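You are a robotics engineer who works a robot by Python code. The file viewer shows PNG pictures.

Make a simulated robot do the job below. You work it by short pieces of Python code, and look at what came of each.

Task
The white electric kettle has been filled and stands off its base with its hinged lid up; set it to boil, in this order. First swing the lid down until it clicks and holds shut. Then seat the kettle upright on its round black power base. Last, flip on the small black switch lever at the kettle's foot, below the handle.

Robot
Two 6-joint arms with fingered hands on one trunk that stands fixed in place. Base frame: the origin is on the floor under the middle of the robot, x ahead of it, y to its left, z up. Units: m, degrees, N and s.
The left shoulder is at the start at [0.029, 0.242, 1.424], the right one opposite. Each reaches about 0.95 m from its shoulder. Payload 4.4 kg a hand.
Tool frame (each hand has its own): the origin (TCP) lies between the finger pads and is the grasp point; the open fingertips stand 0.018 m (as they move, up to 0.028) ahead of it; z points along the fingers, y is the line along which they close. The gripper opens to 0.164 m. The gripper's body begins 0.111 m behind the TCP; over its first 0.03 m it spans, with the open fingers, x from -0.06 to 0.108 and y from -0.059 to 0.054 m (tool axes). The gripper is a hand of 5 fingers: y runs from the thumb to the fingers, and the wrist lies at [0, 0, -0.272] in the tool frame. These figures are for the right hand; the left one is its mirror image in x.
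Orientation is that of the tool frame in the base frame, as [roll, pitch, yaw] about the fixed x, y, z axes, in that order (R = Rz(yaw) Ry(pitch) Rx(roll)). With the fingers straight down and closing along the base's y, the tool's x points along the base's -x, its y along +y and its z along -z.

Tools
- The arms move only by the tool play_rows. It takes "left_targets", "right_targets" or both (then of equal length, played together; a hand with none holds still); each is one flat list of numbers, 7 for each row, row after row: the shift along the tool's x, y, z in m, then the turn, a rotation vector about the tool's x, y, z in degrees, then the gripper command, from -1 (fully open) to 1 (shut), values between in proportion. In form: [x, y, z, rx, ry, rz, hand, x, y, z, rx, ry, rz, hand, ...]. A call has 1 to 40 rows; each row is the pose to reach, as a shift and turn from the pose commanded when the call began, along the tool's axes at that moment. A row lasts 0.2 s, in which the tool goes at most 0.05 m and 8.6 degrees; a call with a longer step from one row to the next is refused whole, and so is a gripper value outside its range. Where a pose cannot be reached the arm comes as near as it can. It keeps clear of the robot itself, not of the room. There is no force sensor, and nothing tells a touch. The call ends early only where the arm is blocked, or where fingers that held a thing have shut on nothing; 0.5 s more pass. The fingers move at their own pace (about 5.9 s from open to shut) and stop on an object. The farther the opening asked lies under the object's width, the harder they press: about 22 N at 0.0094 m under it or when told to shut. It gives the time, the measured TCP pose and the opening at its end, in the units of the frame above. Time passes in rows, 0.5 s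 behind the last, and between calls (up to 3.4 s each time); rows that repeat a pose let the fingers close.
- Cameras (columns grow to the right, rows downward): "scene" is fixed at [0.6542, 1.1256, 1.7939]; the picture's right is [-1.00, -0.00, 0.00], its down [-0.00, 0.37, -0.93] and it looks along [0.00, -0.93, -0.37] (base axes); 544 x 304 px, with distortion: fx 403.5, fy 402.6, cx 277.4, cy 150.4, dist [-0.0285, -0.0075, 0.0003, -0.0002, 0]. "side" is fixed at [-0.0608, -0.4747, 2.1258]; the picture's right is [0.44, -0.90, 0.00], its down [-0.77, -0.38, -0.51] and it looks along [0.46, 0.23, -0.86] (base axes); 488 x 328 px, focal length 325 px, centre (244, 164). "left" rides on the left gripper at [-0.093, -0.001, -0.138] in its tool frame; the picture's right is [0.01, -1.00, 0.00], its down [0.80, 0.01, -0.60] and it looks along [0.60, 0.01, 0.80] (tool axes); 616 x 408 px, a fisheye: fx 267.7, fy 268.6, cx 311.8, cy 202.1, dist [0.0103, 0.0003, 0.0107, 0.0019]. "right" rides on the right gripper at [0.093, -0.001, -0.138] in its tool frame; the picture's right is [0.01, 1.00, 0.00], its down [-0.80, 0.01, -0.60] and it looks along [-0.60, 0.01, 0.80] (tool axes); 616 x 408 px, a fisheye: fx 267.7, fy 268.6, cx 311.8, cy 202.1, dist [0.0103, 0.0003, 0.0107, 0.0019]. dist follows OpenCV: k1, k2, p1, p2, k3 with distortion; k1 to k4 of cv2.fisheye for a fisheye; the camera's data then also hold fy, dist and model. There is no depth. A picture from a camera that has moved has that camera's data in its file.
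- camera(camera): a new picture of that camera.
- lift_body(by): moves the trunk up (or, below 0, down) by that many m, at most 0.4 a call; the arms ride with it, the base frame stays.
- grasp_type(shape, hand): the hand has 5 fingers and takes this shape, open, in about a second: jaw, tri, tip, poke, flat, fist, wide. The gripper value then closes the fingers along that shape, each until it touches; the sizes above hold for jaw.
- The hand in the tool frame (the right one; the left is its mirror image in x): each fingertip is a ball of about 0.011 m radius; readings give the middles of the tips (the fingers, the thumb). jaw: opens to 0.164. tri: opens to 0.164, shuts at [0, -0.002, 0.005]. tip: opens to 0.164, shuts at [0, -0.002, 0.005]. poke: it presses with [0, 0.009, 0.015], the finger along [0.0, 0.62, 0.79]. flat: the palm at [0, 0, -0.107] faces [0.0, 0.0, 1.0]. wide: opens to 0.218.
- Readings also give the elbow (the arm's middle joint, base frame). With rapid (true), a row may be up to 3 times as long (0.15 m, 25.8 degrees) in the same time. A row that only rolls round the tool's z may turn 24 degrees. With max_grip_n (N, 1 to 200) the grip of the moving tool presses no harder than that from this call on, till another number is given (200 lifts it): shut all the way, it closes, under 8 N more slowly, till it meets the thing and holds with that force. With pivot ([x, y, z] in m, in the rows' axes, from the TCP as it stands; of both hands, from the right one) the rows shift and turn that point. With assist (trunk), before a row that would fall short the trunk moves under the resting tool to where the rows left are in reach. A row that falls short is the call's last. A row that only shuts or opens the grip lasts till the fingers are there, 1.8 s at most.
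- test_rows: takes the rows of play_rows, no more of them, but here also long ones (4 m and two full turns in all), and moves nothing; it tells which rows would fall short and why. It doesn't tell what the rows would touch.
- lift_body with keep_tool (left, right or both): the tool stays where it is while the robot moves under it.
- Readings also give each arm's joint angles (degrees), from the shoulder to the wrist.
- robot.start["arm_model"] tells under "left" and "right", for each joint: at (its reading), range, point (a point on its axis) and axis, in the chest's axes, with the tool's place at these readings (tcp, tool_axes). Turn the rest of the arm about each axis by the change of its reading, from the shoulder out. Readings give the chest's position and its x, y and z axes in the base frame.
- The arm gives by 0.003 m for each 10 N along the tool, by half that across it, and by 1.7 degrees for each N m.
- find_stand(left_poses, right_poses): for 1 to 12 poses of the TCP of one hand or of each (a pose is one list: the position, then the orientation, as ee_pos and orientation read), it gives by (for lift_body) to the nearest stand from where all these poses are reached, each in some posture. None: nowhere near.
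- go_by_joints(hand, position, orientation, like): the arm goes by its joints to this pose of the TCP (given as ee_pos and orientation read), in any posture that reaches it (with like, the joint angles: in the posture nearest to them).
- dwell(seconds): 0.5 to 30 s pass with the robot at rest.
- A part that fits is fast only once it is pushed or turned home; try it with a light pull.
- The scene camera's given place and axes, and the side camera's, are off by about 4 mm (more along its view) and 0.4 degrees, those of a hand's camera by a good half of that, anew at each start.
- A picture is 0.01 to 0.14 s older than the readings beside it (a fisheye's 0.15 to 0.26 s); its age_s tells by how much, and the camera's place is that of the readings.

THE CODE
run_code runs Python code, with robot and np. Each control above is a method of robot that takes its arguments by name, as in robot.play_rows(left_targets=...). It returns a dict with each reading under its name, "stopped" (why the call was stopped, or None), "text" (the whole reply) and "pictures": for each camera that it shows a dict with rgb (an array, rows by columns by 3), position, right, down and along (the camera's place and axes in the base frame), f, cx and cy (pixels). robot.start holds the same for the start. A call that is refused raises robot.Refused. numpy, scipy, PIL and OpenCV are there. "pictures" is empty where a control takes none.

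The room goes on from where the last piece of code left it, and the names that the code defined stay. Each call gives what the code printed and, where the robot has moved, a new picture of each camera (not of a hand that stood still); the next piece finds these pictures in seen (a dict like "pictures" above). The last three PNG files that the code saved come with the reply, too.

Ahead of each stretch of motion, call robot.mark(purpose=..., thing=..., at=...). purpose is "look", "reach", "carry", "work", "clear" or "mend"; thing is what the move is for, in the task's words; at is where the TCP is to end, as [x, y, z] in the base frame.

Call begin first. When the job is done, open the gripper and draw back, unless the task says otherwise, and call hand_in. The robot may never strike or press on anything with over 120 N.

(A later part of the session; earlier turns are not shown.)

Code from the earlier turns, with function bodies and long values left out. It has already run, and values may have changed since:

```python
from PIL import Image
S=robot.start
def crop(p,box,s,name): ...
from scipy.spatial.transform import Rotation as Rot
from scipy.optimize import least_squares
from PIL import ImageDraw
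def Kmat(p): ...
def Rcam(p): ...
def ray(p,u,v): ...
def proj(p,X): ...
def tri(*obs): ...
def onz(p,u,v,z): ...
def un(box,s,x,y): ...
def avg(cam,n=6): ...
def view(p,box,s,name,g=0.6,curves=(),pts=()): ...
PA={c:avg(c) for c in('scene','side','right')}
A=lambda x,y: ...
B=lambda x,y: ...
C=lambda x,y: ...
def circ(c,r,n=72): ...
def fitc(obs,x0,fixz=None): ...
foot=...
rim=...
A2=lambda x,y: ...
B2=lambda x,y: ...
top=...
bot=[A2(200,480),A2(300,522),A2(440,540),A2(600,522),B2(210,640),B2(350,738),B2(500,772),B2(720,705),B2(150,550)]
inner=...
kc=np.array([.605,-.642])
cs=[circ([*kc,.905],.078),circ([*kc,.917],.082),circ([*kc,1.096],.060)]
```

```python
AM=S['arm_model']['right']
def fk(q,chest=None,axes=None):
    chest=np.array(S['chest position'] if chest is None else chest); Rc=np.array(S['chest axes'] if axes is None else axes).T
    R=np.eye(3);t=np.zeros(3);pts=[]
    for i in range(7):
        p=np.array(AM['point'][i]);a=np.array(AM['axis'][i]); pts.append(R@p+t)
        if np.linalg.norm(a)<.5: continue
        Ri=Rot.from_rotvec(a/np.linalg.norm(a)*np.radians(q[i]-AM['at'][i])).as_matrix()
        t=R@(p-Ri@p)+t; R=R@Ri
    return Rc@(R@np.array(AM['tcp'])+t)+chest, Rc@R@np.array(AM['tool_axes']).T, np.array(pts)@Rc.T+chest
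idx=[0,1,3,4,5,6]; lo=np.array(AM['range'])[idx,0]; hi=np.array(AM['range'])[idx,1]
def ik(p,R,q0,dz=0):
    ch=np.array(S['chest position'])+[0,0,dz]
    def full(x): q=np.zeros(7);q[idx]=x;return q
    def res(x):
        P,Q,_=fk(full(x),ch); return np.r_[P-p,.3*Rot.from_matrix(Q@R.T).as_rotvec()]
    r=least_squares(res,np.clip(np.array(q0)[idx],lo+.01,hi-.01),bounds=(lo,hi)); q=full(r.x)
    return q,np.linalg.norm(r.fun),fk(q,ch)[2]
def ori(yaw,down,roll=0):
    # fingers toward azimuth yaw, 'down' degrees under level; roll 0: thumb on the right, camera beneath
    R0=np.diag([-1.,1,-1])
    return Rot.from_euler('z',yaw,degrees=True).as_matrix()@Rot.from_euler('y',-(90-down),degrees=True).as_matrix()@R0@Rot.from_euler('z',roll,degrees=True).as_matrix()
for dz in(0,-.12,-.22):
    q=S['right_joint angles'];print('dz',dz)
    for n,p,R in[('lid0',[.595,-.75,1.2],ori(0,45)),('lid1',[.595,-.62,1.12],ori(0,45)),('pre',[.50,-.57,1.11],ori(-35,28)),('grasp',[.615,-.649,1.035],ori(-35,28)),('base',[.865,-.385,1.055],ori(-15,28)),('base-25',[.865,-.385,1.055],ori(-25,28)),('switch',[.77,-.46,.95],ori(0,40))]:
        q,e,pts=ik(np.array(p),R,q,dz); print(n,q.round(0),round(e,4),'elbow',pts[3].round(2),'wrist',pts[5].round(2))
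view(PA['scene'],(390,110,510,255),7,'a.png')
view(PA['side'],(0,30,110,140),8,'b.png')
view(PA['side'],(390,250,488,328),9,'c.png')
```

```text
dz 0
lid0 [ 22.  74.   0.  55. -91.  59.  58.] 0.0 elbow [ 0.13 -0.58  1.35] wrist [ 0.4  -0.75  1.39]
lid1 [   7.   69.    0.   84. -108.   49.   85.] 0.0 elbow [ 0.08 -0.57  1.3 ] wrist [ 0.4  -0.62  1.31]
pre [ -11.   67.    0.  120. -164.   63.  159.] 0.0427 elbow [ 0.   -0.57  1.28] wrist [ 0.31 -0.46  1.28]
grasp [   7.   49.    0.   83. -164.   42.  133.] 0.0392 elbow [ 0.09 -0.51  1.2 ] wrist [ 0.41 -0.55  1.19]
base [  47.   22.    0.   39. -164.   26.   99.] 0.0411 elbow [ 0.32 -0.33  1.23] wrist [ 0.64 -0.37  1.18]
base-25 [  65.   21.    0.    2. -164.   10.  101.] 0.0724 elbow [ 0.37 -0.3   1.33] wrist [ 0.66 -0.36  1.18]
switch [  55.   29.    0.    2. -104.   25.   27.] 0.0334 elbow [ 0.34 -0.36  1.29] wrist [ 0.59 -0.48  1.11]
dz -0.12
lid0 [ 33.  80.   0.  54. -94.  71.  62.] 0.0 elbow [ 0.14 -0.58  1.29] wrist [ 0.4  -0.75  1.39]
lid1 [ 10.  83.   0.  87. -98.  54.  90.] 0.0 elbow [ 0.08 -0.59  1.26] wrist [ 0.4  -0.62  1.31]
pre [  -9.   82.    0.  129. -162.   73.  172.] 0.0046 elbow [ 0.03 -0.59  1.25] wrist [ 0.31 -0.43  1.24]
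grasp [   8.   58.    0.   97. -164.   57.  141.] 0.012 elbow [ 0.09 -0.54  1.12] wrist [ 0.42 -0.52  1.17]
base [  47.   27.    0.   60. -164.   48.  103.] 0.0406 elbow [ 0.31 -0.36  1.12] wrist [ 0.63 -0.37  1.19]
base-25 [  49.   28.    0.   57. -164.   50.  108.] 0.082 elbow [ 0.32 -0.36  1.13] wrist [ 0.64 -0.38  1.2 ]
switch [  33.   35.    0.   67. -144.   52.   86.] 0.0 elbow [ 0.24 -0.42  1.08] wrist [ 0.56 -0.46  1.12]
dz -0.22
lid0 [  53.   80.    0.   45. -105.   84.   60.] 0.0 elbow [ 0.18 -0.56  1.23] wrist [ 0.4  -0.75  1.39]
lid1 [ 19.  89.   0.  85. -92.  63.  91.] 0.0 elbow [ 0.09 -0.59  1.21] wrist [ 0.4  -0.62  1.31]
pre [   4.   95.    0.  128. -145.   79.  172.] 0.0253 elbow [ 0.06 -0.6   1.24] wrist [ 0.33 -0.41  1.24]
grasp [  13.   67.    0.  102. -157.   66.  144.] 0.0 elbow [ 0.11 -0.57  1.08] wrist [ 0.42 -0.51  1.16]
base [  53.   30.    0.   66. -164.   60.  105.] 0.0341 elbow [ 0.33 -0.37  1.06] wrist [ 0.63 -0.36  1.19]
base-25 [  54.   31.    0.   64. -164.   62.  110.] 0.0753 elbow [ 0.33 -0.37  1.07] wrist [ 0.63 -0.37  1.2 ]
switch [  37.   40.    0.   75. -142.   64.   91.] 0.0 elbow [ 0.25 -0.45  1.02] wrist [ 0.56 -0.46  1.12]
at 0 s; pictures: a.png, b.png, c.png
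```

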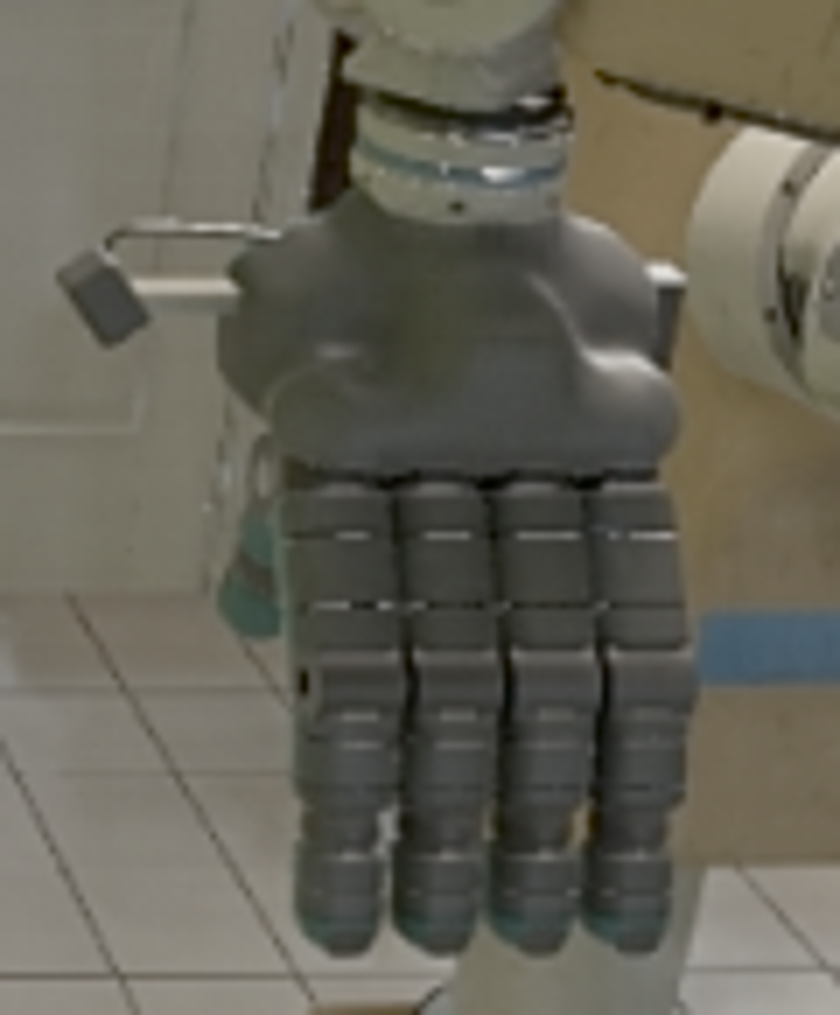

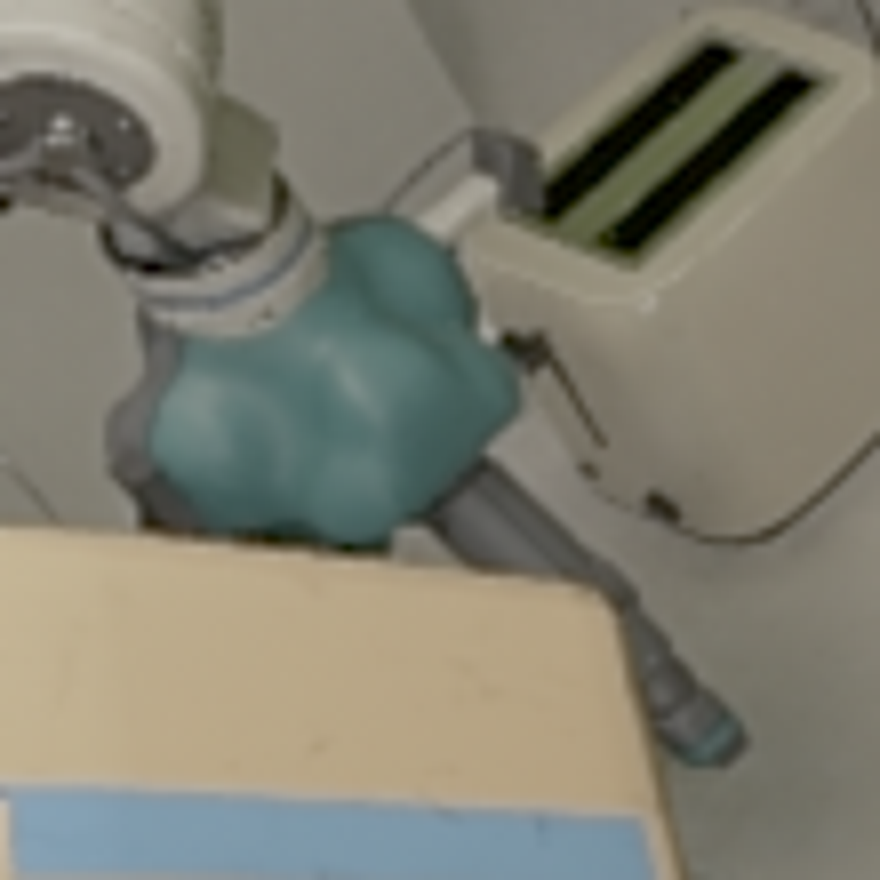

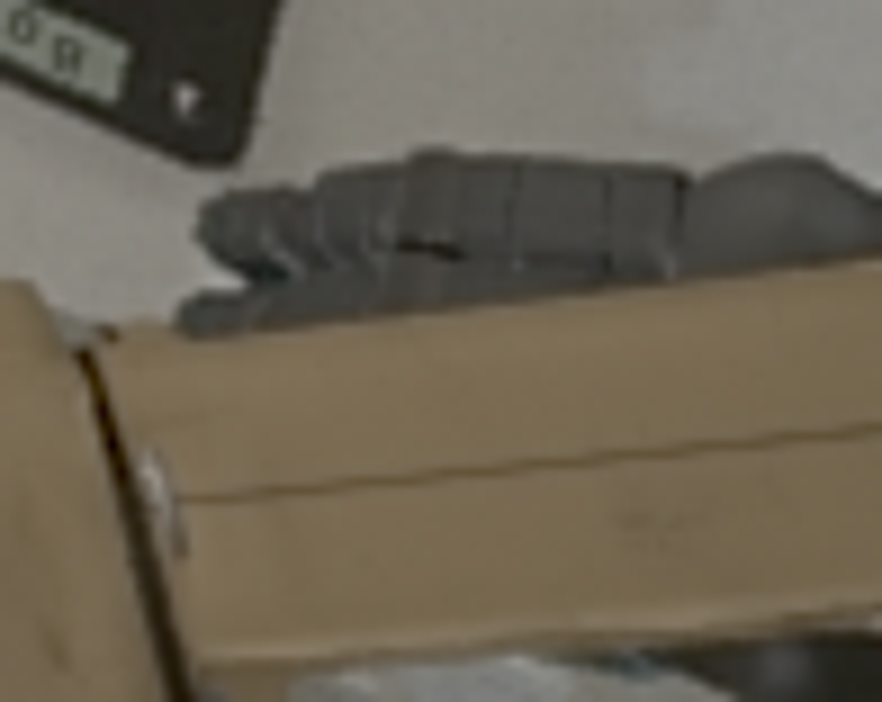

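```python
def sols(p,R,dz):
    out=[]
    for j5,j6 in((-130,50),(130,50),(0,-50)):
        for j7 in(-100,100):
            q,e,pts=ik(np.array(p),R,[20,50,0,80,j5,j6,j7],dz)
            if e<1e-3 and not any(np.abs(q-o).max()<2 for o in out): out.append(q)
    return [o[idx].round(0).astype(int).tolist() for o in out]
for dz in(0,-.15,-.3):
  for down in(15,25):
    print('dz',dz,'down',down)
    for n,p,ys in[('pre',[.52,-.585,1.08],(-35,)),('grasp',[.613,-.648,1.03],(-40,-30)),('base',[.863,-.382,1.05],(-25,-10,5,15))]:
        for y in ys: print('  ',n,y,sols(p,ori(y,down,180),dz))
```

```text
dz 0 down 15
   pre -35 [[-12, 39, 110, 154, 48, -20], [-12, 39, 110, -26, -48, 160]]
   grasp -40 [[6, 35, 81, 147, 38, -17], [6, 35, 81, -33, -38, 163]]
   grasp -30 [[2, 40, 81, 154, 26, -20], [2, 40, 81, -26, -26, 160]]
   base -25 [[46, 11, 36, -62, -27, 171], [46, 11, 36, 118, 27, -9]]
   base -10 [[40, 17, 43, -25, -12, 134], [40, 17, 43, 155, 12, -46]]
   base 5 [[41, 23, 36, -90, 14, -161], [41, 23, 36, 90, -14, 19]]
   base 15 [[53, 26, 10, -58, 32, 162], [53, 26, 10, 122, -32, -18]]
dz 0 down 25
   pre -35 [[-10, 46, 113, -8, -57, 153]]
   grasp -40 [[8, 39, 84, -13, -47, 149]]
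   grasp -30 [[4, 44, 84, -1, -36, 141]]
   base -25 [[47, 13, 40, 147, 34, -35], [47, 13, 40, -33, -34, 145]]
   base -10 [[42, 19, 46, 0, -25, 110]]
   base 5 [[43, 24, 40, -130, 24, -121], [43, 24, 40, 50, -24, 59]]
   base 15 [[50, 27, 25, -97, 30, -158], [50, 27, 25, 83, -30, 22]]
dz -0.15 down 15
   pre -35 [[-10, 68, 125, -5, -67, 168]]
   grasp -40 [[7, 49, 100, -11, -56, 153]]
   grasp -30 [[2, 57, 99, -3, -44, 153]]
   base -25 [[45, 15, 63, -30, -44, 135], [45, 15, 63, 150, 44, -45]]
   base -10 [[40, 22, 68, -1, -35, 113]]
   base 5 [[40, 29, 63, -141, 30, -102], [40, 29, 63, 39, -30, 78]]
   base 15 [[42, 33, 55, -112, 33, -130], [42, 33, 55, 68, -33, 50]]
dz -0.15 down 25
   pre -35 [[-8, 78, 125, 14, -69, 169]]
   grasp -40 [[11, 54, 99, 4, -64, 146]]
   grasp -30 [[5, 61, 99, 15, -52, 144]]
   base -25 [[49, 17, 62, 163, 54, -53], [49, 17, 62, -17, -54, 127]]
   base -10 [[45, 24, 66, 7, -48, 107]]
   base 5 [[45, 30, 62, -145, 44, -98], [45, 30, 62, 35, -44, 82]]
   base 15 [[47, 34, 54, -124, 44, -119], [47, 34, 54, 56, -44, 61]]
dz -0.3 down 15
   pre -35 []
   grasp -40 [[14, 67, 107, 8, -69, 152]]
   grasp -30 [[5, 79, 107, -163, 53, -22], [5, 79, 107, 17, -53, 158]]
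   base -25 [[54, 20, 71, -18, -60, 124], [54, 20, 71, 162, 60, -56]]
   base -10 [[50, 28, 75, 7, -53, 109]]
   base 5 [[49, 36, 71, -144, 46, -92], [49, 36, 71, 36, -46, 88]]
   base 15 [[50, 39, 64, -122, 46, -111], [50, 39, 64, 58, -46, 69]]
dz -0.3 down 25
   pre -35 []
   grasp -40 [[20, 70, 104, -158, 76, -34], [20, 70, 104, 22, -76, 146]]
   grasp -30 [[11, 81, 104, -146, 59, -34], [-35, 139, 100, 19, -27, -136], [11, 81, 104, 34, -59, 146]]
   base -25 [[60, 22, 66, -10, -69, 120]]
   base -10 [[56, 29, 70, 12, -63, 106]]
   base 5 [[55, 36, 66, -144, 58, -93], [55, 36, 66, 36, -58, 87]]
   base 15 [[57, 39, 59, -128, 57, -109], [57, 39, 59, 52, -57, 71]]
at 0 s; pictures: none, as the robot has not moved
```

```python
q0=np.array(S['right_joint angles'])
dz=-.13
ch=np.array(S['chest position'])+[0,0,dz]
def segd(p,a,b):
    t=np.clip((p-a)@(b-a)/((b-a)@(b-a)),0,1); return np.linalg.norm(p-a-t*(b-a))
for p,y,d in(([.56,-.78,1.23],-15,40),([.55,-.78,1.23],-25,30),([.53,-.78,1.22],-25,20)):
    q1,e,_=ik(np.array(p),ori(y,d,180),[20,70,0,70,50,-50,90],dz); print(p,y,d,q1.round(0),e)
    a=fk(q0,ch)[0]
    for s in np.linspace(0,1,9):
        P,R,pts=fk(q0+(q1-q0)*s,ch); print('  ',P.round(3),R[:,2].round(2),round(segd(P,a,np.array(p)),3))
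for n,p,y,d in(('lid0',[.6,-.74,1.2],-10,45),('lid1',[.6,-.61,1.115],-20,45),('pre',[.52,-.565,1.1],-42,20),('grasp',[.612,-.648,1.025],-42,12),('lift',[.612,-.648,1.08],-42,12),('base',[.86,-.387,1.045],-42,12),('base',[.86,-.387,1.045],-35,12),('back',[.76,-.30,1.07],-40,12),('sw',[.758,-.436,.95],0,45),('sw',[.758,-.436,.95],15,45)):
    print(n,y,sols(p,ori(y,d,180),dz))
```

```text
[0.56, -0.78, 1.23] -15 40 [ 11.  96.   0.  68.  96. -52.  85.] 1.6010351946372567e-12
   [ 0.226 -0.867  1.198] [ 0. -0. -1.] 0.0
   [ 0.382 -0.867  1.236] [ 0.5  -0.05 -0.86] 0.046
   [ 0.501 -0.837  1.333] [ 0.87  0.   -0.5 ] 0.117
   [ 0.557 -0.818  1.451] [ 1.    0.02 -0.05] 0.225
   [ 0.561 -0.839  1.538] [ 0.95 -0.12  0.3 ] 0.314
   [ 0.55  -0.891  1.55 ] [ 0.85 -0.38  0.38] 0.338
   [ 0.552 -0.927  1.476] [ 0.8  -0.59  0.15] 0.286
   [ 0.564 -0.896  1.35 ] [ 0.79 -0.55 -0.26] 0.166
   [ 0.56 -0.78  1.23] [ 0.74 -0.2  -0.64] 0.0
[0.55, -0.78, 1.23] -25 30 [-14. 111.   0.  79.  91. -24. 116.] 0.018787562230070092
   [ 0.226 -0.867  1.198] [ 0. -0. -1.] 0.0
   [ 0.352 -0.865  1.232] [ 0.41 -0.05 -0.91] 0.038
   [ 0.461 -0.826  1.303] [ 0.75  0.02 -0.66] 0.085
   [ 0.533 -0.78   1.391] [ 0.94  0.11 -0.33] 0.162
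   [ 0.569 -0.758  1.468] [ 0.99  0.11 -0.01] 0.24
   [ 0.586 -0.772  1.503] [ 0.98 -0.03  0.18] 0.276
   [ 0.596 -0.806  1.472] [ 0.96 -0.25  0.15] 0.248
   [ 0.595 -0.823  1.37 ] [ 0.91 -0.4  -0.12] 0.154
   [ 0.566 -0.786  1.228] [ 0.77 -0.37 -0.52] 0.018
[0.53, -0.78, 1.22] -25 20 [-23. 109.   0.  83.  35. -11. 172.] 0.04534222208606572
   [ 0.226 -0.867  1.198] [ 0. -0. -1.] 0.0
   [ 0.322 -0.88   1.217] [ 0.29 -0.11 -0.95] 0.041
   [ 0.415 -0.861  1.25 ] [ 0.56 -0.11 -0.82] 0.061
   [ 0.494 -0.823  1.29 ] [ 0.77 -0.04 -0.64] 0.079
   [ 0.55  -0.783  1.327] [ 0.9   0.02 -0.43] 0.109
   [ 0.586 -0.759  1.35 ] [ 0.97  0.02 -0.25] 0.143
   [ 0.604 -0.759  1.343] [ 0.99 -0.08 -0.15] 0.145
   [ 0.602 -0.777  1.297] [ 0.95 -0.24 -0.18] 0.105
   [ 0.57  -0.795  1.207] [ 0.84 -0.41 -0.36] 0.045
lid0 -10 [[29, 82, 65, -101, 67, -98], [29, 82, 65, 79, -67, 82], [-52, 139, 58, 14, 34, -142]]
lid1 -20 [[16, 76, 97, -126, 68, -57], [-43, 144, 93, 81, -5, 162], [16, 76, 97, 54, -68, 123]]
pre -42 [[0, 56, 127, -4, -83, 156]]
grasp -42 [[7, 43, 96, 158, 53, -24], [7, 43, 96, -22, -53, 156]]
lift -42 [[8, 49, 102, -14, -59, 154]]
base -42 [[53, 9, 42, 121, 52, -15], [53, 9, 42, -59, -52, 165]]
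base -35 [[48, 11, 52, 129, 46, -24], [48, 11, 52, -51, -46, 156]]
back -40 [[36, -4, 80, 119, 62, -35], [36, -4, 80, -61, -62, 145]]
sw 0 [[34, 34, 72, -147, 62, -90], [34, 34, 71, 33, -62, 90]]
sw 15 [[36, 38, 63, -129, 61, -113], [36, 38, 63, 51, -61, 67]]
at 0 s; pictures: none, as the robot has not moved
```

```python
for dz in(0,-.13):
    ch=np.array(S['chest position'])+[0,0,dz]
    qa,e,_=ik(np.array([.57,-.61,1.19]),ori(0,45,0),[10,80,0,85,-98,54,90],dz); print(dz,qa.round(0),e)
    for p,y,d in(([.50,-.55,1.10],-40,16),):
        q1,e,_=ik(np.array(p),ori(y,d,180),[0,50,0,120,0,-70,150],dz); print(p,y,d,q1.round(0),e)
        a=fk(qa,ch)[0]
        for s in np.linspace(0,1,9):
            P,R,pts=fk(qa+(q1-qa)*s,ch); print('  ',P.round(3),R[:,2].round(2),R[:,0].round(2),round(segd(P,a,np.array(p)),3))
```

```text
0 [ -0.  84.   0.  93. -99.  45.  94.] 1.2491157604364938e-12
[0.5, -0.55, 1.1] -40 16 [-11.  32.   0. 118. -29. -59. 153.] 2.1121638245091275e-11
   [ 0.57 -0.61  1.19] [ 0.71  0.   -0.71] [-0.71  0.   -0.71] 0.0
   [ 0.599 -0.535  1.195] [ 0.83  0.19 -0.52] [-0.56  0.32 -0.77] 0.079
   [ 0.615 -0.486  1.219] [ 0.92  0.28 -0.29] [-0.4   0.65 -0.64] 0.134
   [ 0.621 -0.468  1.248] [ 0.97  0.24 -0.06] [-0.25  0.9  -0.35] 0.161
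   [ 0.616 -0.478  1.265] [0.99 0.1  0.11] [-0.1   0.99  0.04] 0.158
   [ 0.602 -0.505  1.26 ] [ 0.98 -0.12  0.18] [0.03 0.89 0.45] 0.13
   [ 0.577 -0.536  1.228] [ 0.93 -0.34  0.12] [0.13 0.62 0.77] 0.084
   [ 0.543 -0.554  1.171] [ 0.85 -0.52 -0.04] [0.19 0.24 0.95] 0.036
   [ 0.5  -0.55  1.1 ] [ 0.74 -0.62 -0.28] [ 0.21 -0.18  0.96] 0.0
-0.13 [ -0. 104.   0.  91. -77.  44.  92.] 4.020942405487787e-08
[0.5, -0.55, 1.1] -40 16 [ -5.  55.   0. 132. -10. -80. 158.] 7.291183629894126e-09
   [ 0.57 -0.61  1.19] [ 0.71  0.   -0.71] [-0.71  0.   -0.71] 0.0
   [ 0.607 -0.536  1.2  ] [ 0.84  0.2  -0.5 ] [-0.54  0.31 -0.78] 0.083
   [ 0.626 -0.487  1.229] [ 0.93  0.29 -0.23] [-0.37  0.65 -0.66] 0.141
   [ 0.631 -0.471  1.261] [0.97 0.24 0.01] [-0.22  0.91 -0.36] 0.167
   [ 0.624 -0.483  1.279] [0.98 0.09 0.19] [-0.1   0.99  0.06] 0.164
   [ 0.608 -0.512  1.271] [ 0.96 -0.14  0.24] [0.01 0.88 0.47] 0.133
   [ 0.583 -0.541  1.233] [ 0.92 -0.36  0.16] [0.09 0.6  0.8 ] 0.082
   [ 0.547 -0.557  1.173] [ 0.84 -0.53 -0.03] [0.16 0.21 0.96] 0.035
   [ 0.5  -0.55  1.1 ] [ 0.74 -0.62 -0.28] [ 0.21 -0.18  0.96] 0.0
at 0 s; pictures: none, as the robot has not moved
```

```python
def Rof(o): return Rot.from_euler('xyz',o,degrees=True).as_matrix()
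def eul(R): return Rot.from_matrix(R).as_euler('xyz',degrees=True).tolist()
def show(r):
    global last; last=r
    for k in('stopped','clock','right_ee_pos','right_orientation','right_grip_width','right_fingertips','right_joint angles','chest position'): print(k,r.get(k))
robot.mark(purpose='reach',thing="kettle's hinged lid",at=[.60,-.76,1.21])
r=robot.grasp_type(shape='poke',hand='right'); print(r['text'])
p=robot.camera(camera='scene')['pictures']['scene']; view(p,(335,25,405,110),10,'a.png')
```

```text
clock: 1.6
left_ee_pos: [0.2811, 0.3364, 1.3241]
left_orientation: [179.9, -0.1, -179.9]
left_grip_width: 0.1642
left_shape: jaw
left_fingertips: [[-0.0429, 0.0929, 0.006], [-0.014, 0.0926, 0.006], [0.0135, 0.0927, 0.0062], [0.0425, 0.0926, 0.0065], [0.0, -0.0964, 0.0031]]
left_joint angles: [25.6, 113.4, 0.0, 135.1, -55.7, 90.9, -42.1]
left_elbow: [0.041, 0.5638, 1.5728]
right_ee_pos: [0.2295, -0.868, 1.3228]
right_orientation: [179.8, -0.2, 180.0]
right_grip_width: 0.0
right_shape: poke
right_fingertips: [[0.0427, 0.0313, -0.0125], [0.0136, 0.0313, -0.0119], [-0.0145, 0.031, -0.0116], [-0.0437, 0.0306, -0.0123], [0.0, 0.0212, -0.014]]
right_joint angles: [34.5, 96.2, 0.0, 26.5, -116.9, 111.5, 30.0]
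right_elbow: [0.0952, -0.5825, 1.4932]
trunk travel left (down, up): [-0.674, 0.068]
chest position: [0.0045, -0.004, 1.4218]
chest axes: [[1.0, 0.0, -0.0039], [0.0, 1.0, 0.0021], [0.0039, -0.0021, 1.0]]
at 2 s; pictures: scene, right, side, a.png
```

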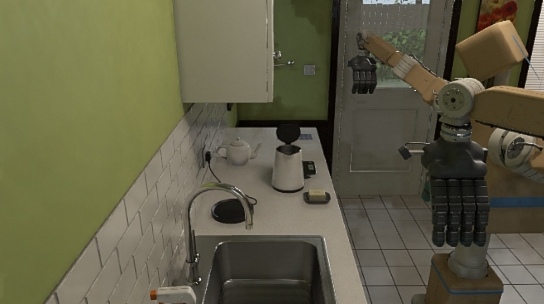

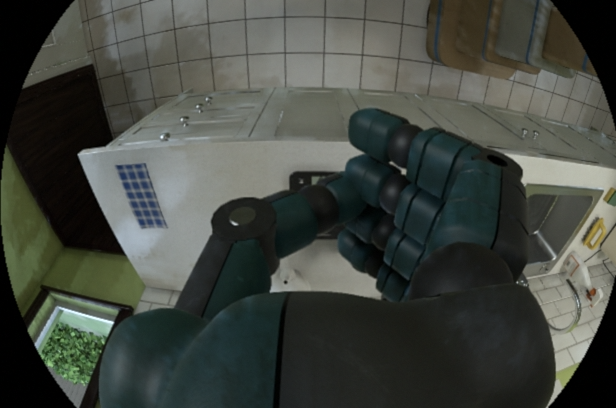

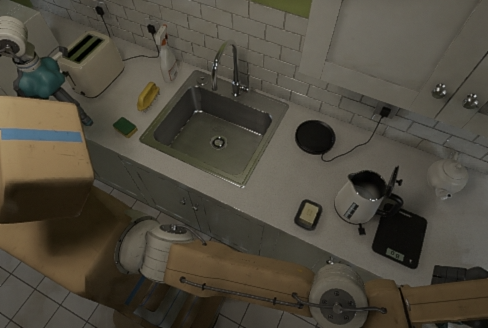

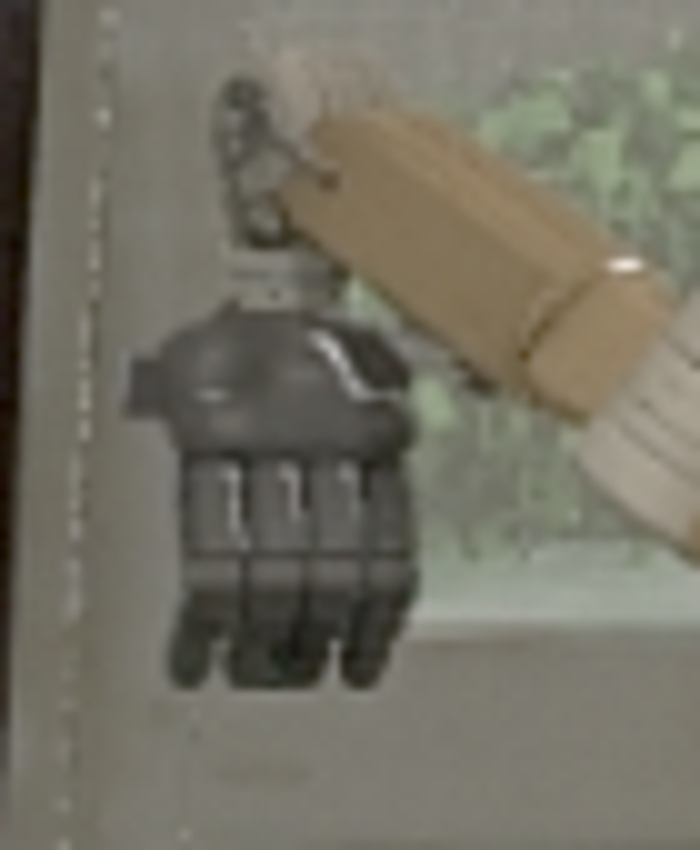

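```python
r=robot.camera(camera='right'); print(r['text'])
view(r['pictures']['right'],(150,80,560,340),3,'a.png')
```

```text
taken
at 2 s; pictures: a.png
```

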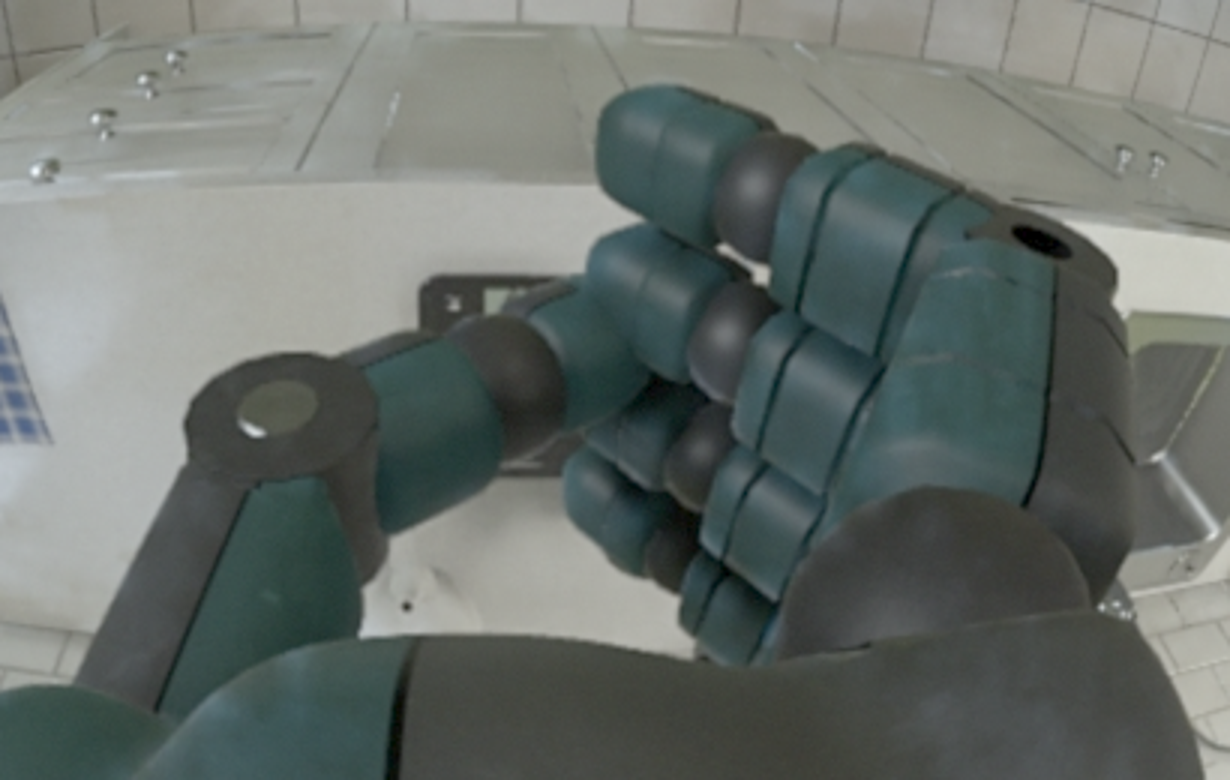

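```python
from scipy.spatial.transform import Slerp
from scipy.interpolate import CubicSpline, PchipInterpolator
cmdP=np.array([0.2294,-0.868,1.3229]); cmdR=Rof([179.9,-0.1,180.0])
def mkrows(poses,g):
    rows=[]
    for i,(p,R) in enumerate(poses):
        gi=g[i] if hasattr(g,'__len__') else g
        rows+=[*(cmdR.T@(np.array(p)-cmdP)),*Rot.from_matrix(cmdR.T@R).as_rotvec(degrees=True),gi]
    return [float(x) for x in rows]
def path(keys,n,ease=True):
    Ps=np.array([cmdP]+[k[0] for k in keys]); Rs=[cmdR]+[k[1] for k in keys]
    rv=np.array([Rot.from_matrix(cmdR.T@R).as_rotvec() for R in Rs])
    d=np.r_[0,np.cumsum(np.linalg.norm(np.diff(Ps,axis=0),axis=1)+.15*np.linalg.norm(np.diff(rv,axis=0),axis=1)+1e-6)]; d/=d[-1]
    s=np.arange(1,n+1)/n
    if ease: s=.3*s+.7*(3*s**2-2*s**3)
    s=np.clip(s,0,1)
    return list(zip(PchipInterpolator(d,Ps)(s),[cmdR@Rot.from_rotvec(v).as_matrix() for v in PchipInterpolator(d,rv)(s)]))
def test(poses,g=-1):
    r=robot.test_rows(right_targets=mkrows(poses,g)); print(r['text']); return r
def play(poses,g,**k):
    global cmdP,cmdR
    r=robot.play_rows(right_targets=mkrows(poses,g),**k); show(r)
    if r['stopped'] is None: cmdP,cmdR=np.array(poses[-1][0]),poses[-1][1]
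    else: cmdP,cmdR=np.array(r['right_ee_pos']),Rof(r['right_orientation']); print(r['text'])
    print('err',np.array(r['right_ee_pos'])-poses[-1][0],Rot.from_matrix(Rof(r['right_orientation'])@poses[-1][1].T).as_rotvec(degrees=True))
    return r
ps=path([(np.array([.545,-.80,1.24]),ori(-5,50))],12)
q,e,_=ik(*ps[-1],S['right_joint angles']); print(q,e)
t=test(ps)
print({k:v for k,v in t.items() if k!='text'})
```

```text
[ 22.7416  80.9623   0.      50.5047 -90.485   66.5421  59.8847] 1.9949563593507902e-11
every row is in reach
right fingertips at the last pose, as now bent (base frame): [[0.506, -0.763, 1.224], [0.528, -0.765, 1.242], [0.549, -0.767, 1.26], [0.571, -0.769, 1.279], [0.536, -0.776, 1.253]]
{'stopped': None, 'every row is in reach': '', 'right fingertips at the last pose, as now bent (base frame)': [[0.506, -0.763, 1.224], [0.528, -0.765, 1.242], [0.549, -0.767, 1.26], [0.571, -0.769, 1.279], [0.536, -0.776, 1.253]], 'pictures': {}}
at 2 s; pictures: scene, side
```

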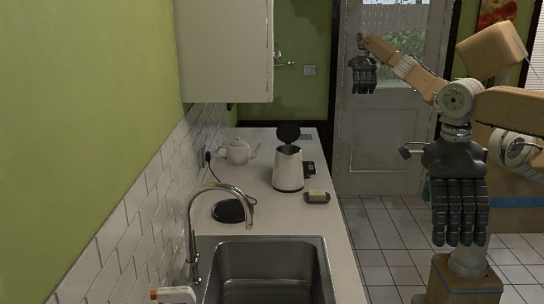

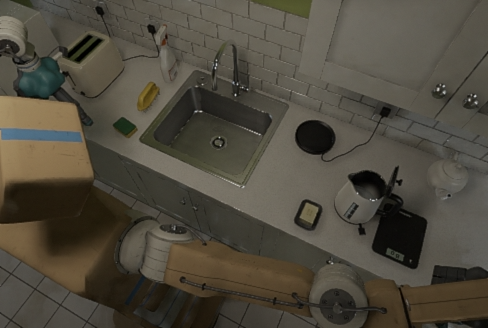

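```python
robot.mark(purpose='reach',thing="kettle's hinged lid",at=[.545,-.80,1.24])
r=play(ps,-1)
```

```text
stopped None
clock 4.8
right_ee_pos [0.545, -0.799, 1.2393]
right_orientation [-179.9, 40.2, 175.1]
right_grip_width 0.0
right_fingertips [[0.043, 0.0099, -0.032], [0.0137, 0.0108, -0.032], [-0.0133, 0.0102, -0.0329], [-0.0434, 0.01, -0.0326], [-0.0004, 0.0001, 0.003]]
right_joint angles [20.4, 82.4, 0.0, 52.4, -88.3, 65.5, 60.6]
chest position [0.0052, -0.0026, 1.4228]
err [ 0.      0.001  -0.0007] [-0.0935 -0.1927  0.0356]
at 5 s; pictures: scene, right, side
```

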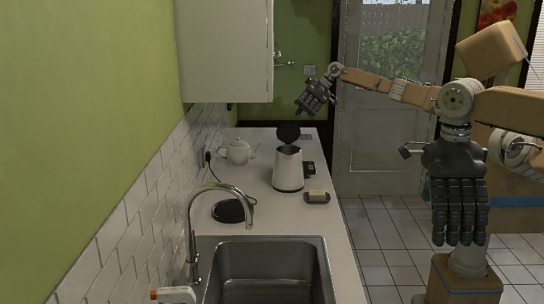

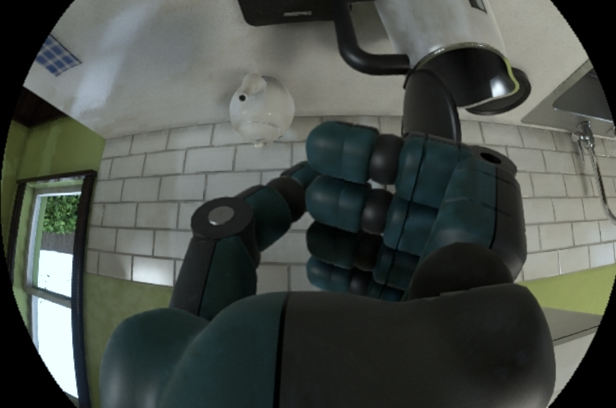

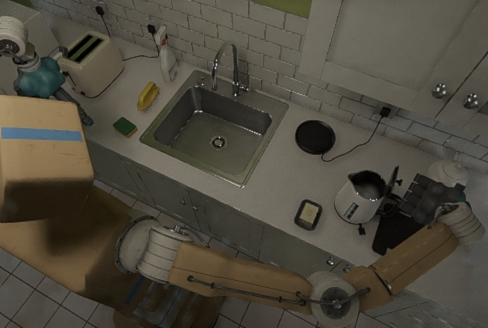

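```python
PB={c:avg(c,4) for c in('scene','side','right')}
def lidc(ang,h=np.array([.605,-.703,1.10]),r=.058,off=0,d=.061):
    a=np.radians(ang); u=np.array([0,np.cos(a),np.sin(a)]); n=np.array([0,-np.sin(a),np.cos(a)]); t=np.linspace(0,2*np.pi,60)
    return h+off*n+np.outer(d+r*np.cos(t),u)+np.outer(r*np.sin(t),[1,0,0])
bc=np.array([.853,-.381])
cs=[circ([*kc,1.096],.060),lidc(86),circ([*bc,.928],.087),np.array([[.604,-.70,1.078],[.604,-.767,1.078],[.604,-.767,.947],[.604,-.72,.947]])]
view(PB['right'],(310,0,550,170),5,'a.png',curves=cs,g=.5)
view(PA['scene'],(260,115,330,200),12,'b.png',curves=cs,g=.4)
view(PA['side'],(325,155,415,245),12,'c.png',curves=cs+[lidc(86,r=.012,off=.025)])
```

```text
at 5 s; pictures: a.png, b.png, c.png
```

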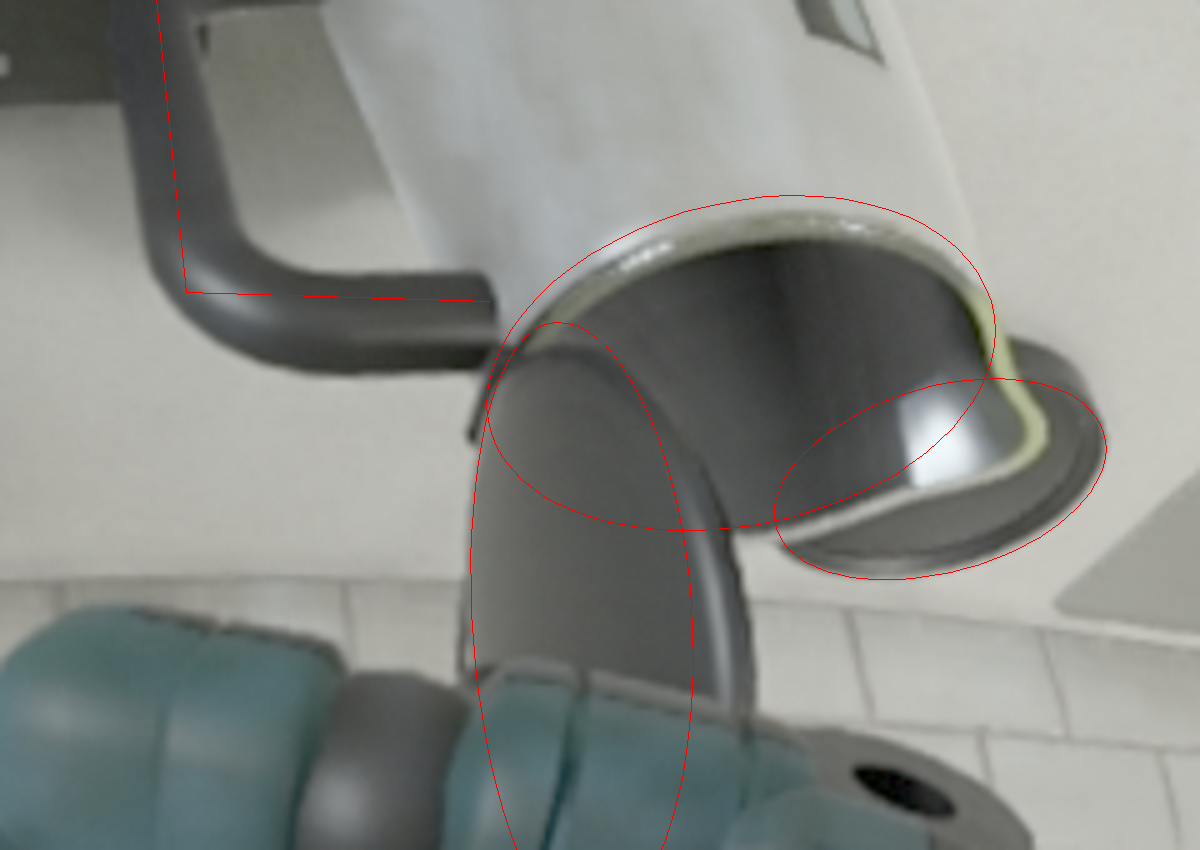

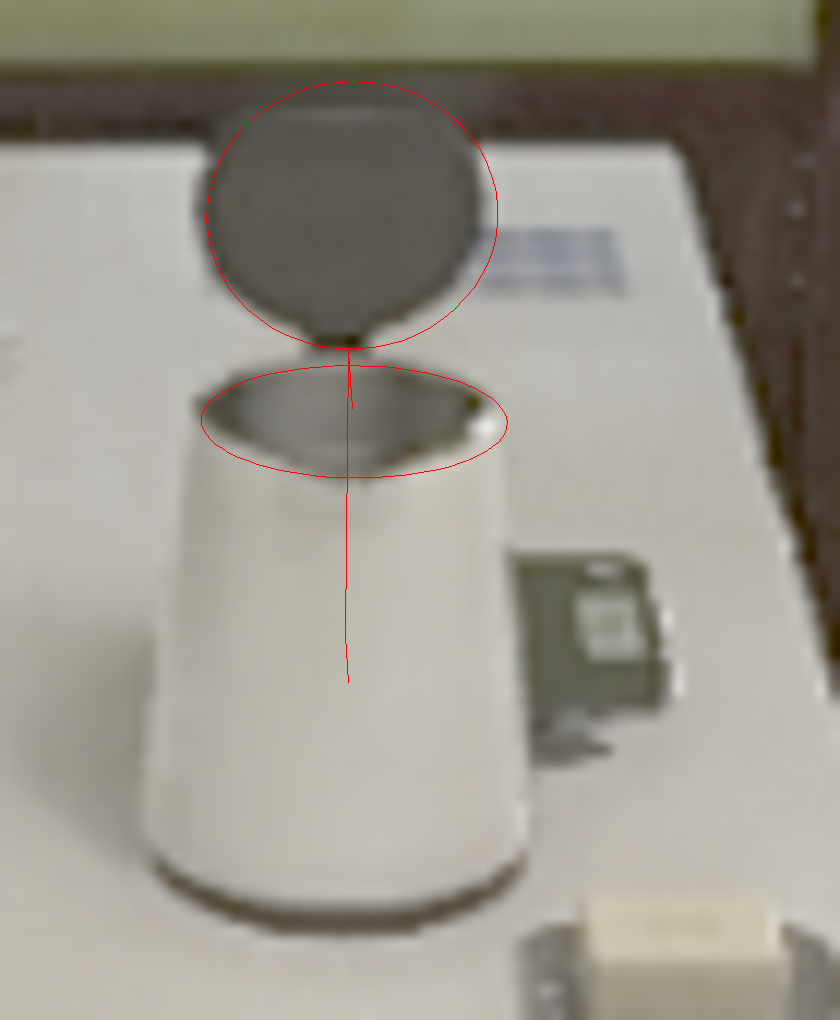

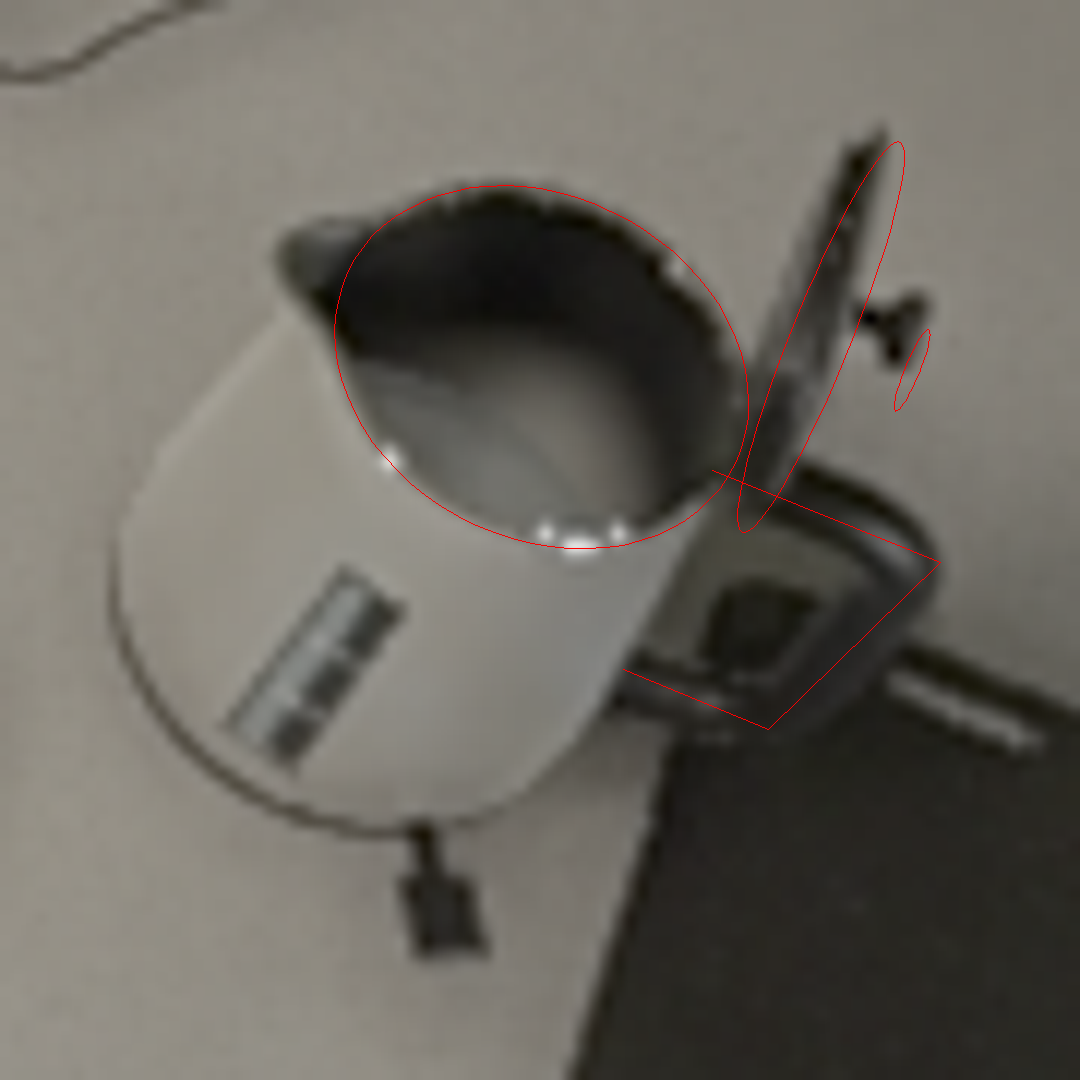

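```python
hinge=np.array([.608,-.702,1.103]); RL=ori(0,60)
def lidpose(a,r=.097,x=.602):
    a=np.radians(a); c=hinge+r*np.array([0,np.cos(a),np.sin(a)])+.015*np.array([0,-np.sin(a),np.cos(a)]); c[0]=x
    return c-.003*RL[:,2],RL
keys=[(np.array([.590,-.745,1.208]),ori(-2,57))]+[lidpose(a,x=.598+.008*(80-a)/80) for a in(80,70,60,50,40,30,20,10,0)]
ps=path(keys,24)
print(ps[-1][0]); t=test(ps)
if 'every row is in reach' in t:
    robot.mark(purpose='work',thing="kettle's hinged lid",at=ps[-1][0].tolist())
    r=play(ps,-1)
    view(robot.camera(camera='scene')['pictures']['scene'],(255,95,345,200),9,'a.png')
    view(robot.camera(camera='right')['pictures']['right'],(130,40,450,300),4,'b.png')
```

```text
[ 0.6045 -0.605   1.1206]
every row is in reach
right fingertips at the last pose, as now bent (base frame): [[0.55, -0.593, 1.128], [0.575, -0.593, 1.143], [0.599, -0.593, 1.157], [0.624, -0.593, 1.172], [0.604, -0.603, 1.12]]
stopped None
clock 10.1
right_ee_pos [0.6058, -0.5985, 1.1359]
right_orientation [-178.3, 30.5, -178.8]
right_grip_width 0.0
right_fingertips [[0.043, 0.0099, -0.032], [0.0137, 0.0108, -0.032], [-0.0133, 0.0102, -0.0329], [-0.0434, 0.01, -0.0326], [0.0001, 0.0033, 0.0026]]
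right_joint angles [22.4, 63.3, 0.0, 78.5, -117.8, 75.4, 85.4]
chest position [0.0024, 0.0033, 1.4226]
err [0.0013 0.0065 0.0153] [-1.4632 -0.5153  0.3435]
at 10 s; pictures: scene, right, left, side, a.png, b.png
```

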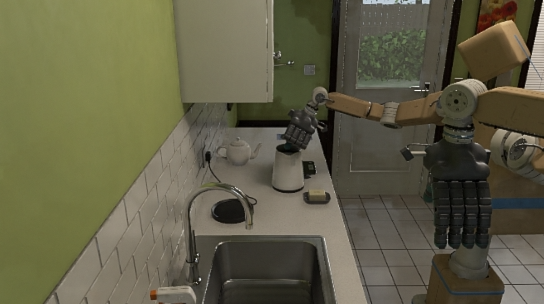

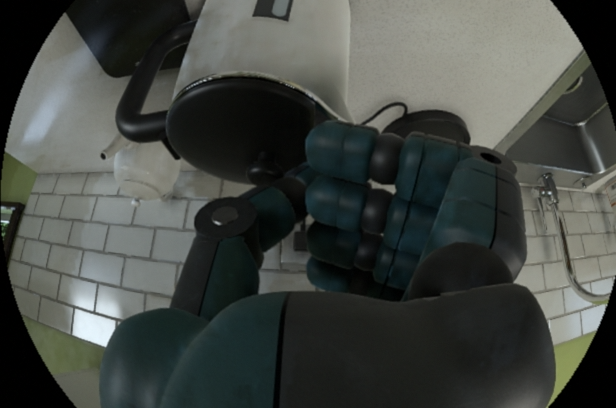

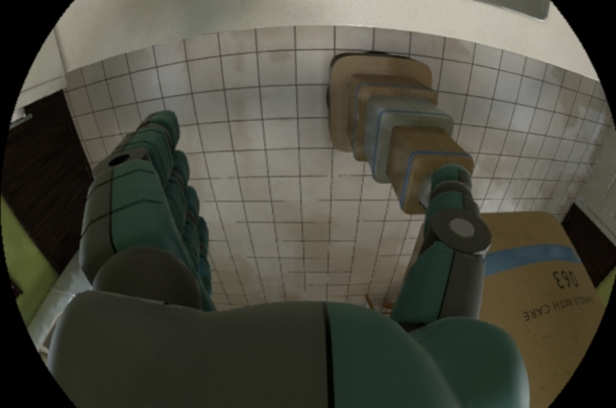

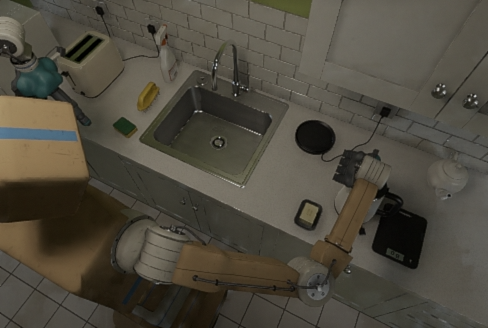

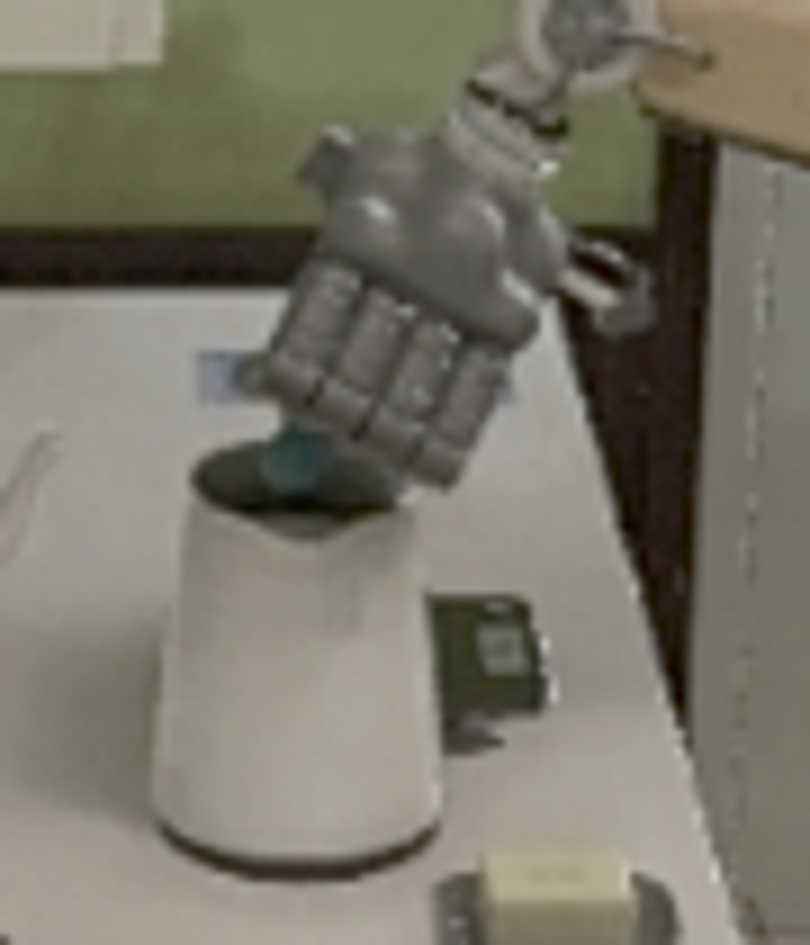

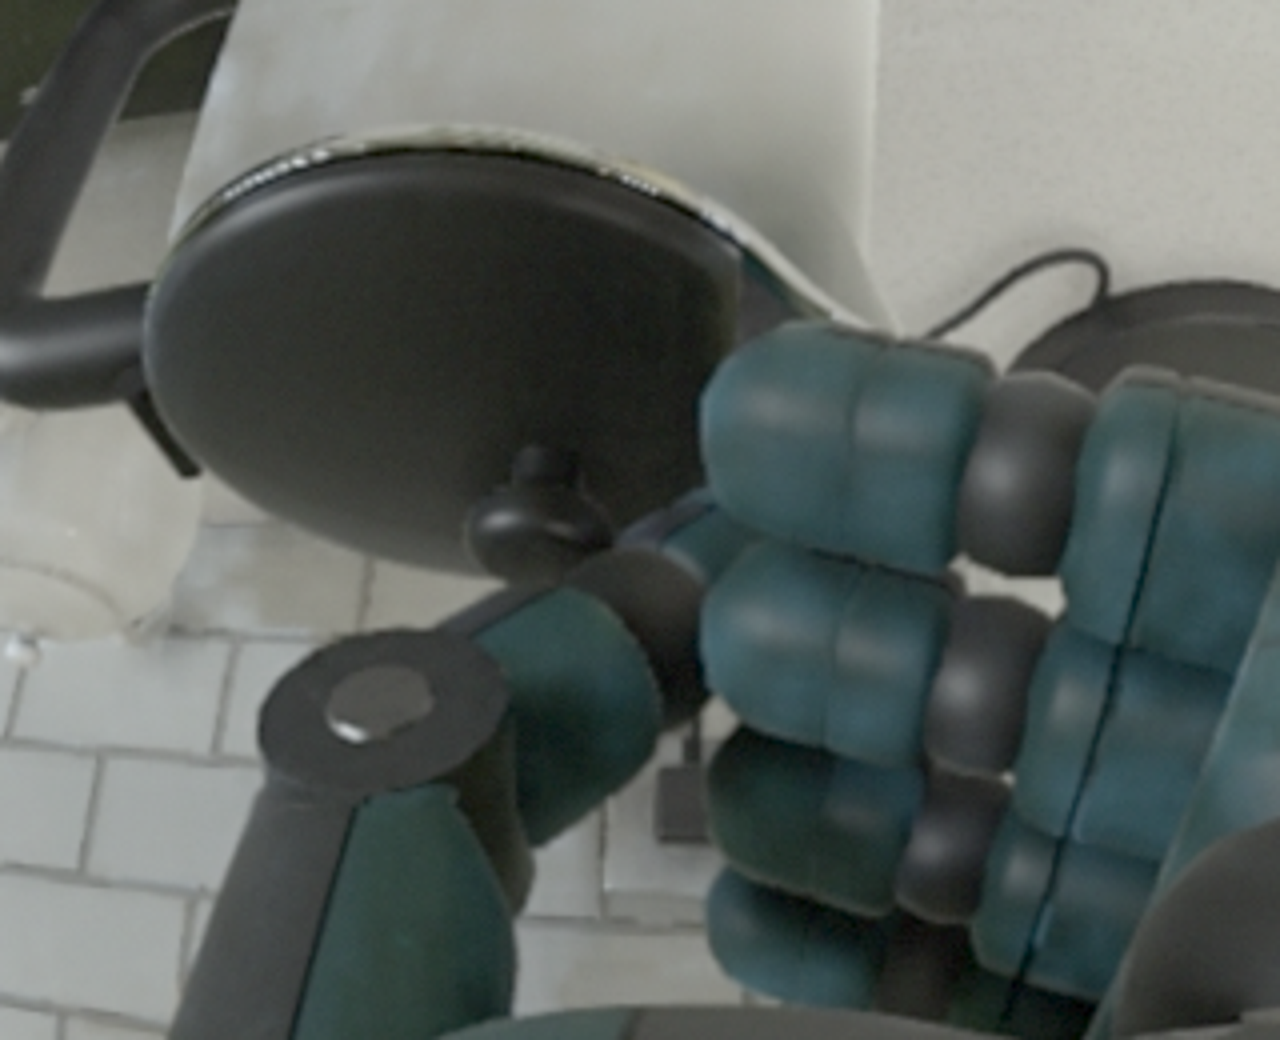

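```python
PC={c:avg(c,3) for c in('right',)}
ps=path([(np.array([.600,-.602,1.16]),ori(0,58)),(np.array([.565,-.595,1.205]),ori(0,46))],7)
robot.mark(purpose='clear',thing="kettle's hinged lid",at=ps[-1][0].tolist())
r=play(ps,-1)
PD={c:avg(c,4) for c in('scene','side','right')}
cs=[circ([.607,-.640,1.10],.060),circ([*bc,.928],.087)]
view(PD['scene'],(260,115,330,200),12,'a.png')
view(PD['right'],(130,0,450,200),4,'b.png',curves=cs)
```

```text
stopped None
clock 13.0
right_ee_pos [0.564, -0.5917, 1.2073]
right_orientation [-179.8, 43.9, -179.9]
right_grip_width 0.0
right_fingertips [[0.043, 0.0099, -0.032], [0.0137, 0.0108, -0.032], [-0.0133, 0.0102, -0.0329], [-0.0434, 0.01, -0.0326], [0.0001, 0.0002, 0.0041]]
right_joint angles [-3.6, 90.9, 0.0, 97.6, -96.3, 42.7, 99.4]
chest position [0.0041, -0.0025, 1.4224]
err [-0.001   0.0033  0.0023] [-0.1441  0.0999 -0.0388]
at 13 s; pictures: scene, right, left, side, a.png, b.png
```

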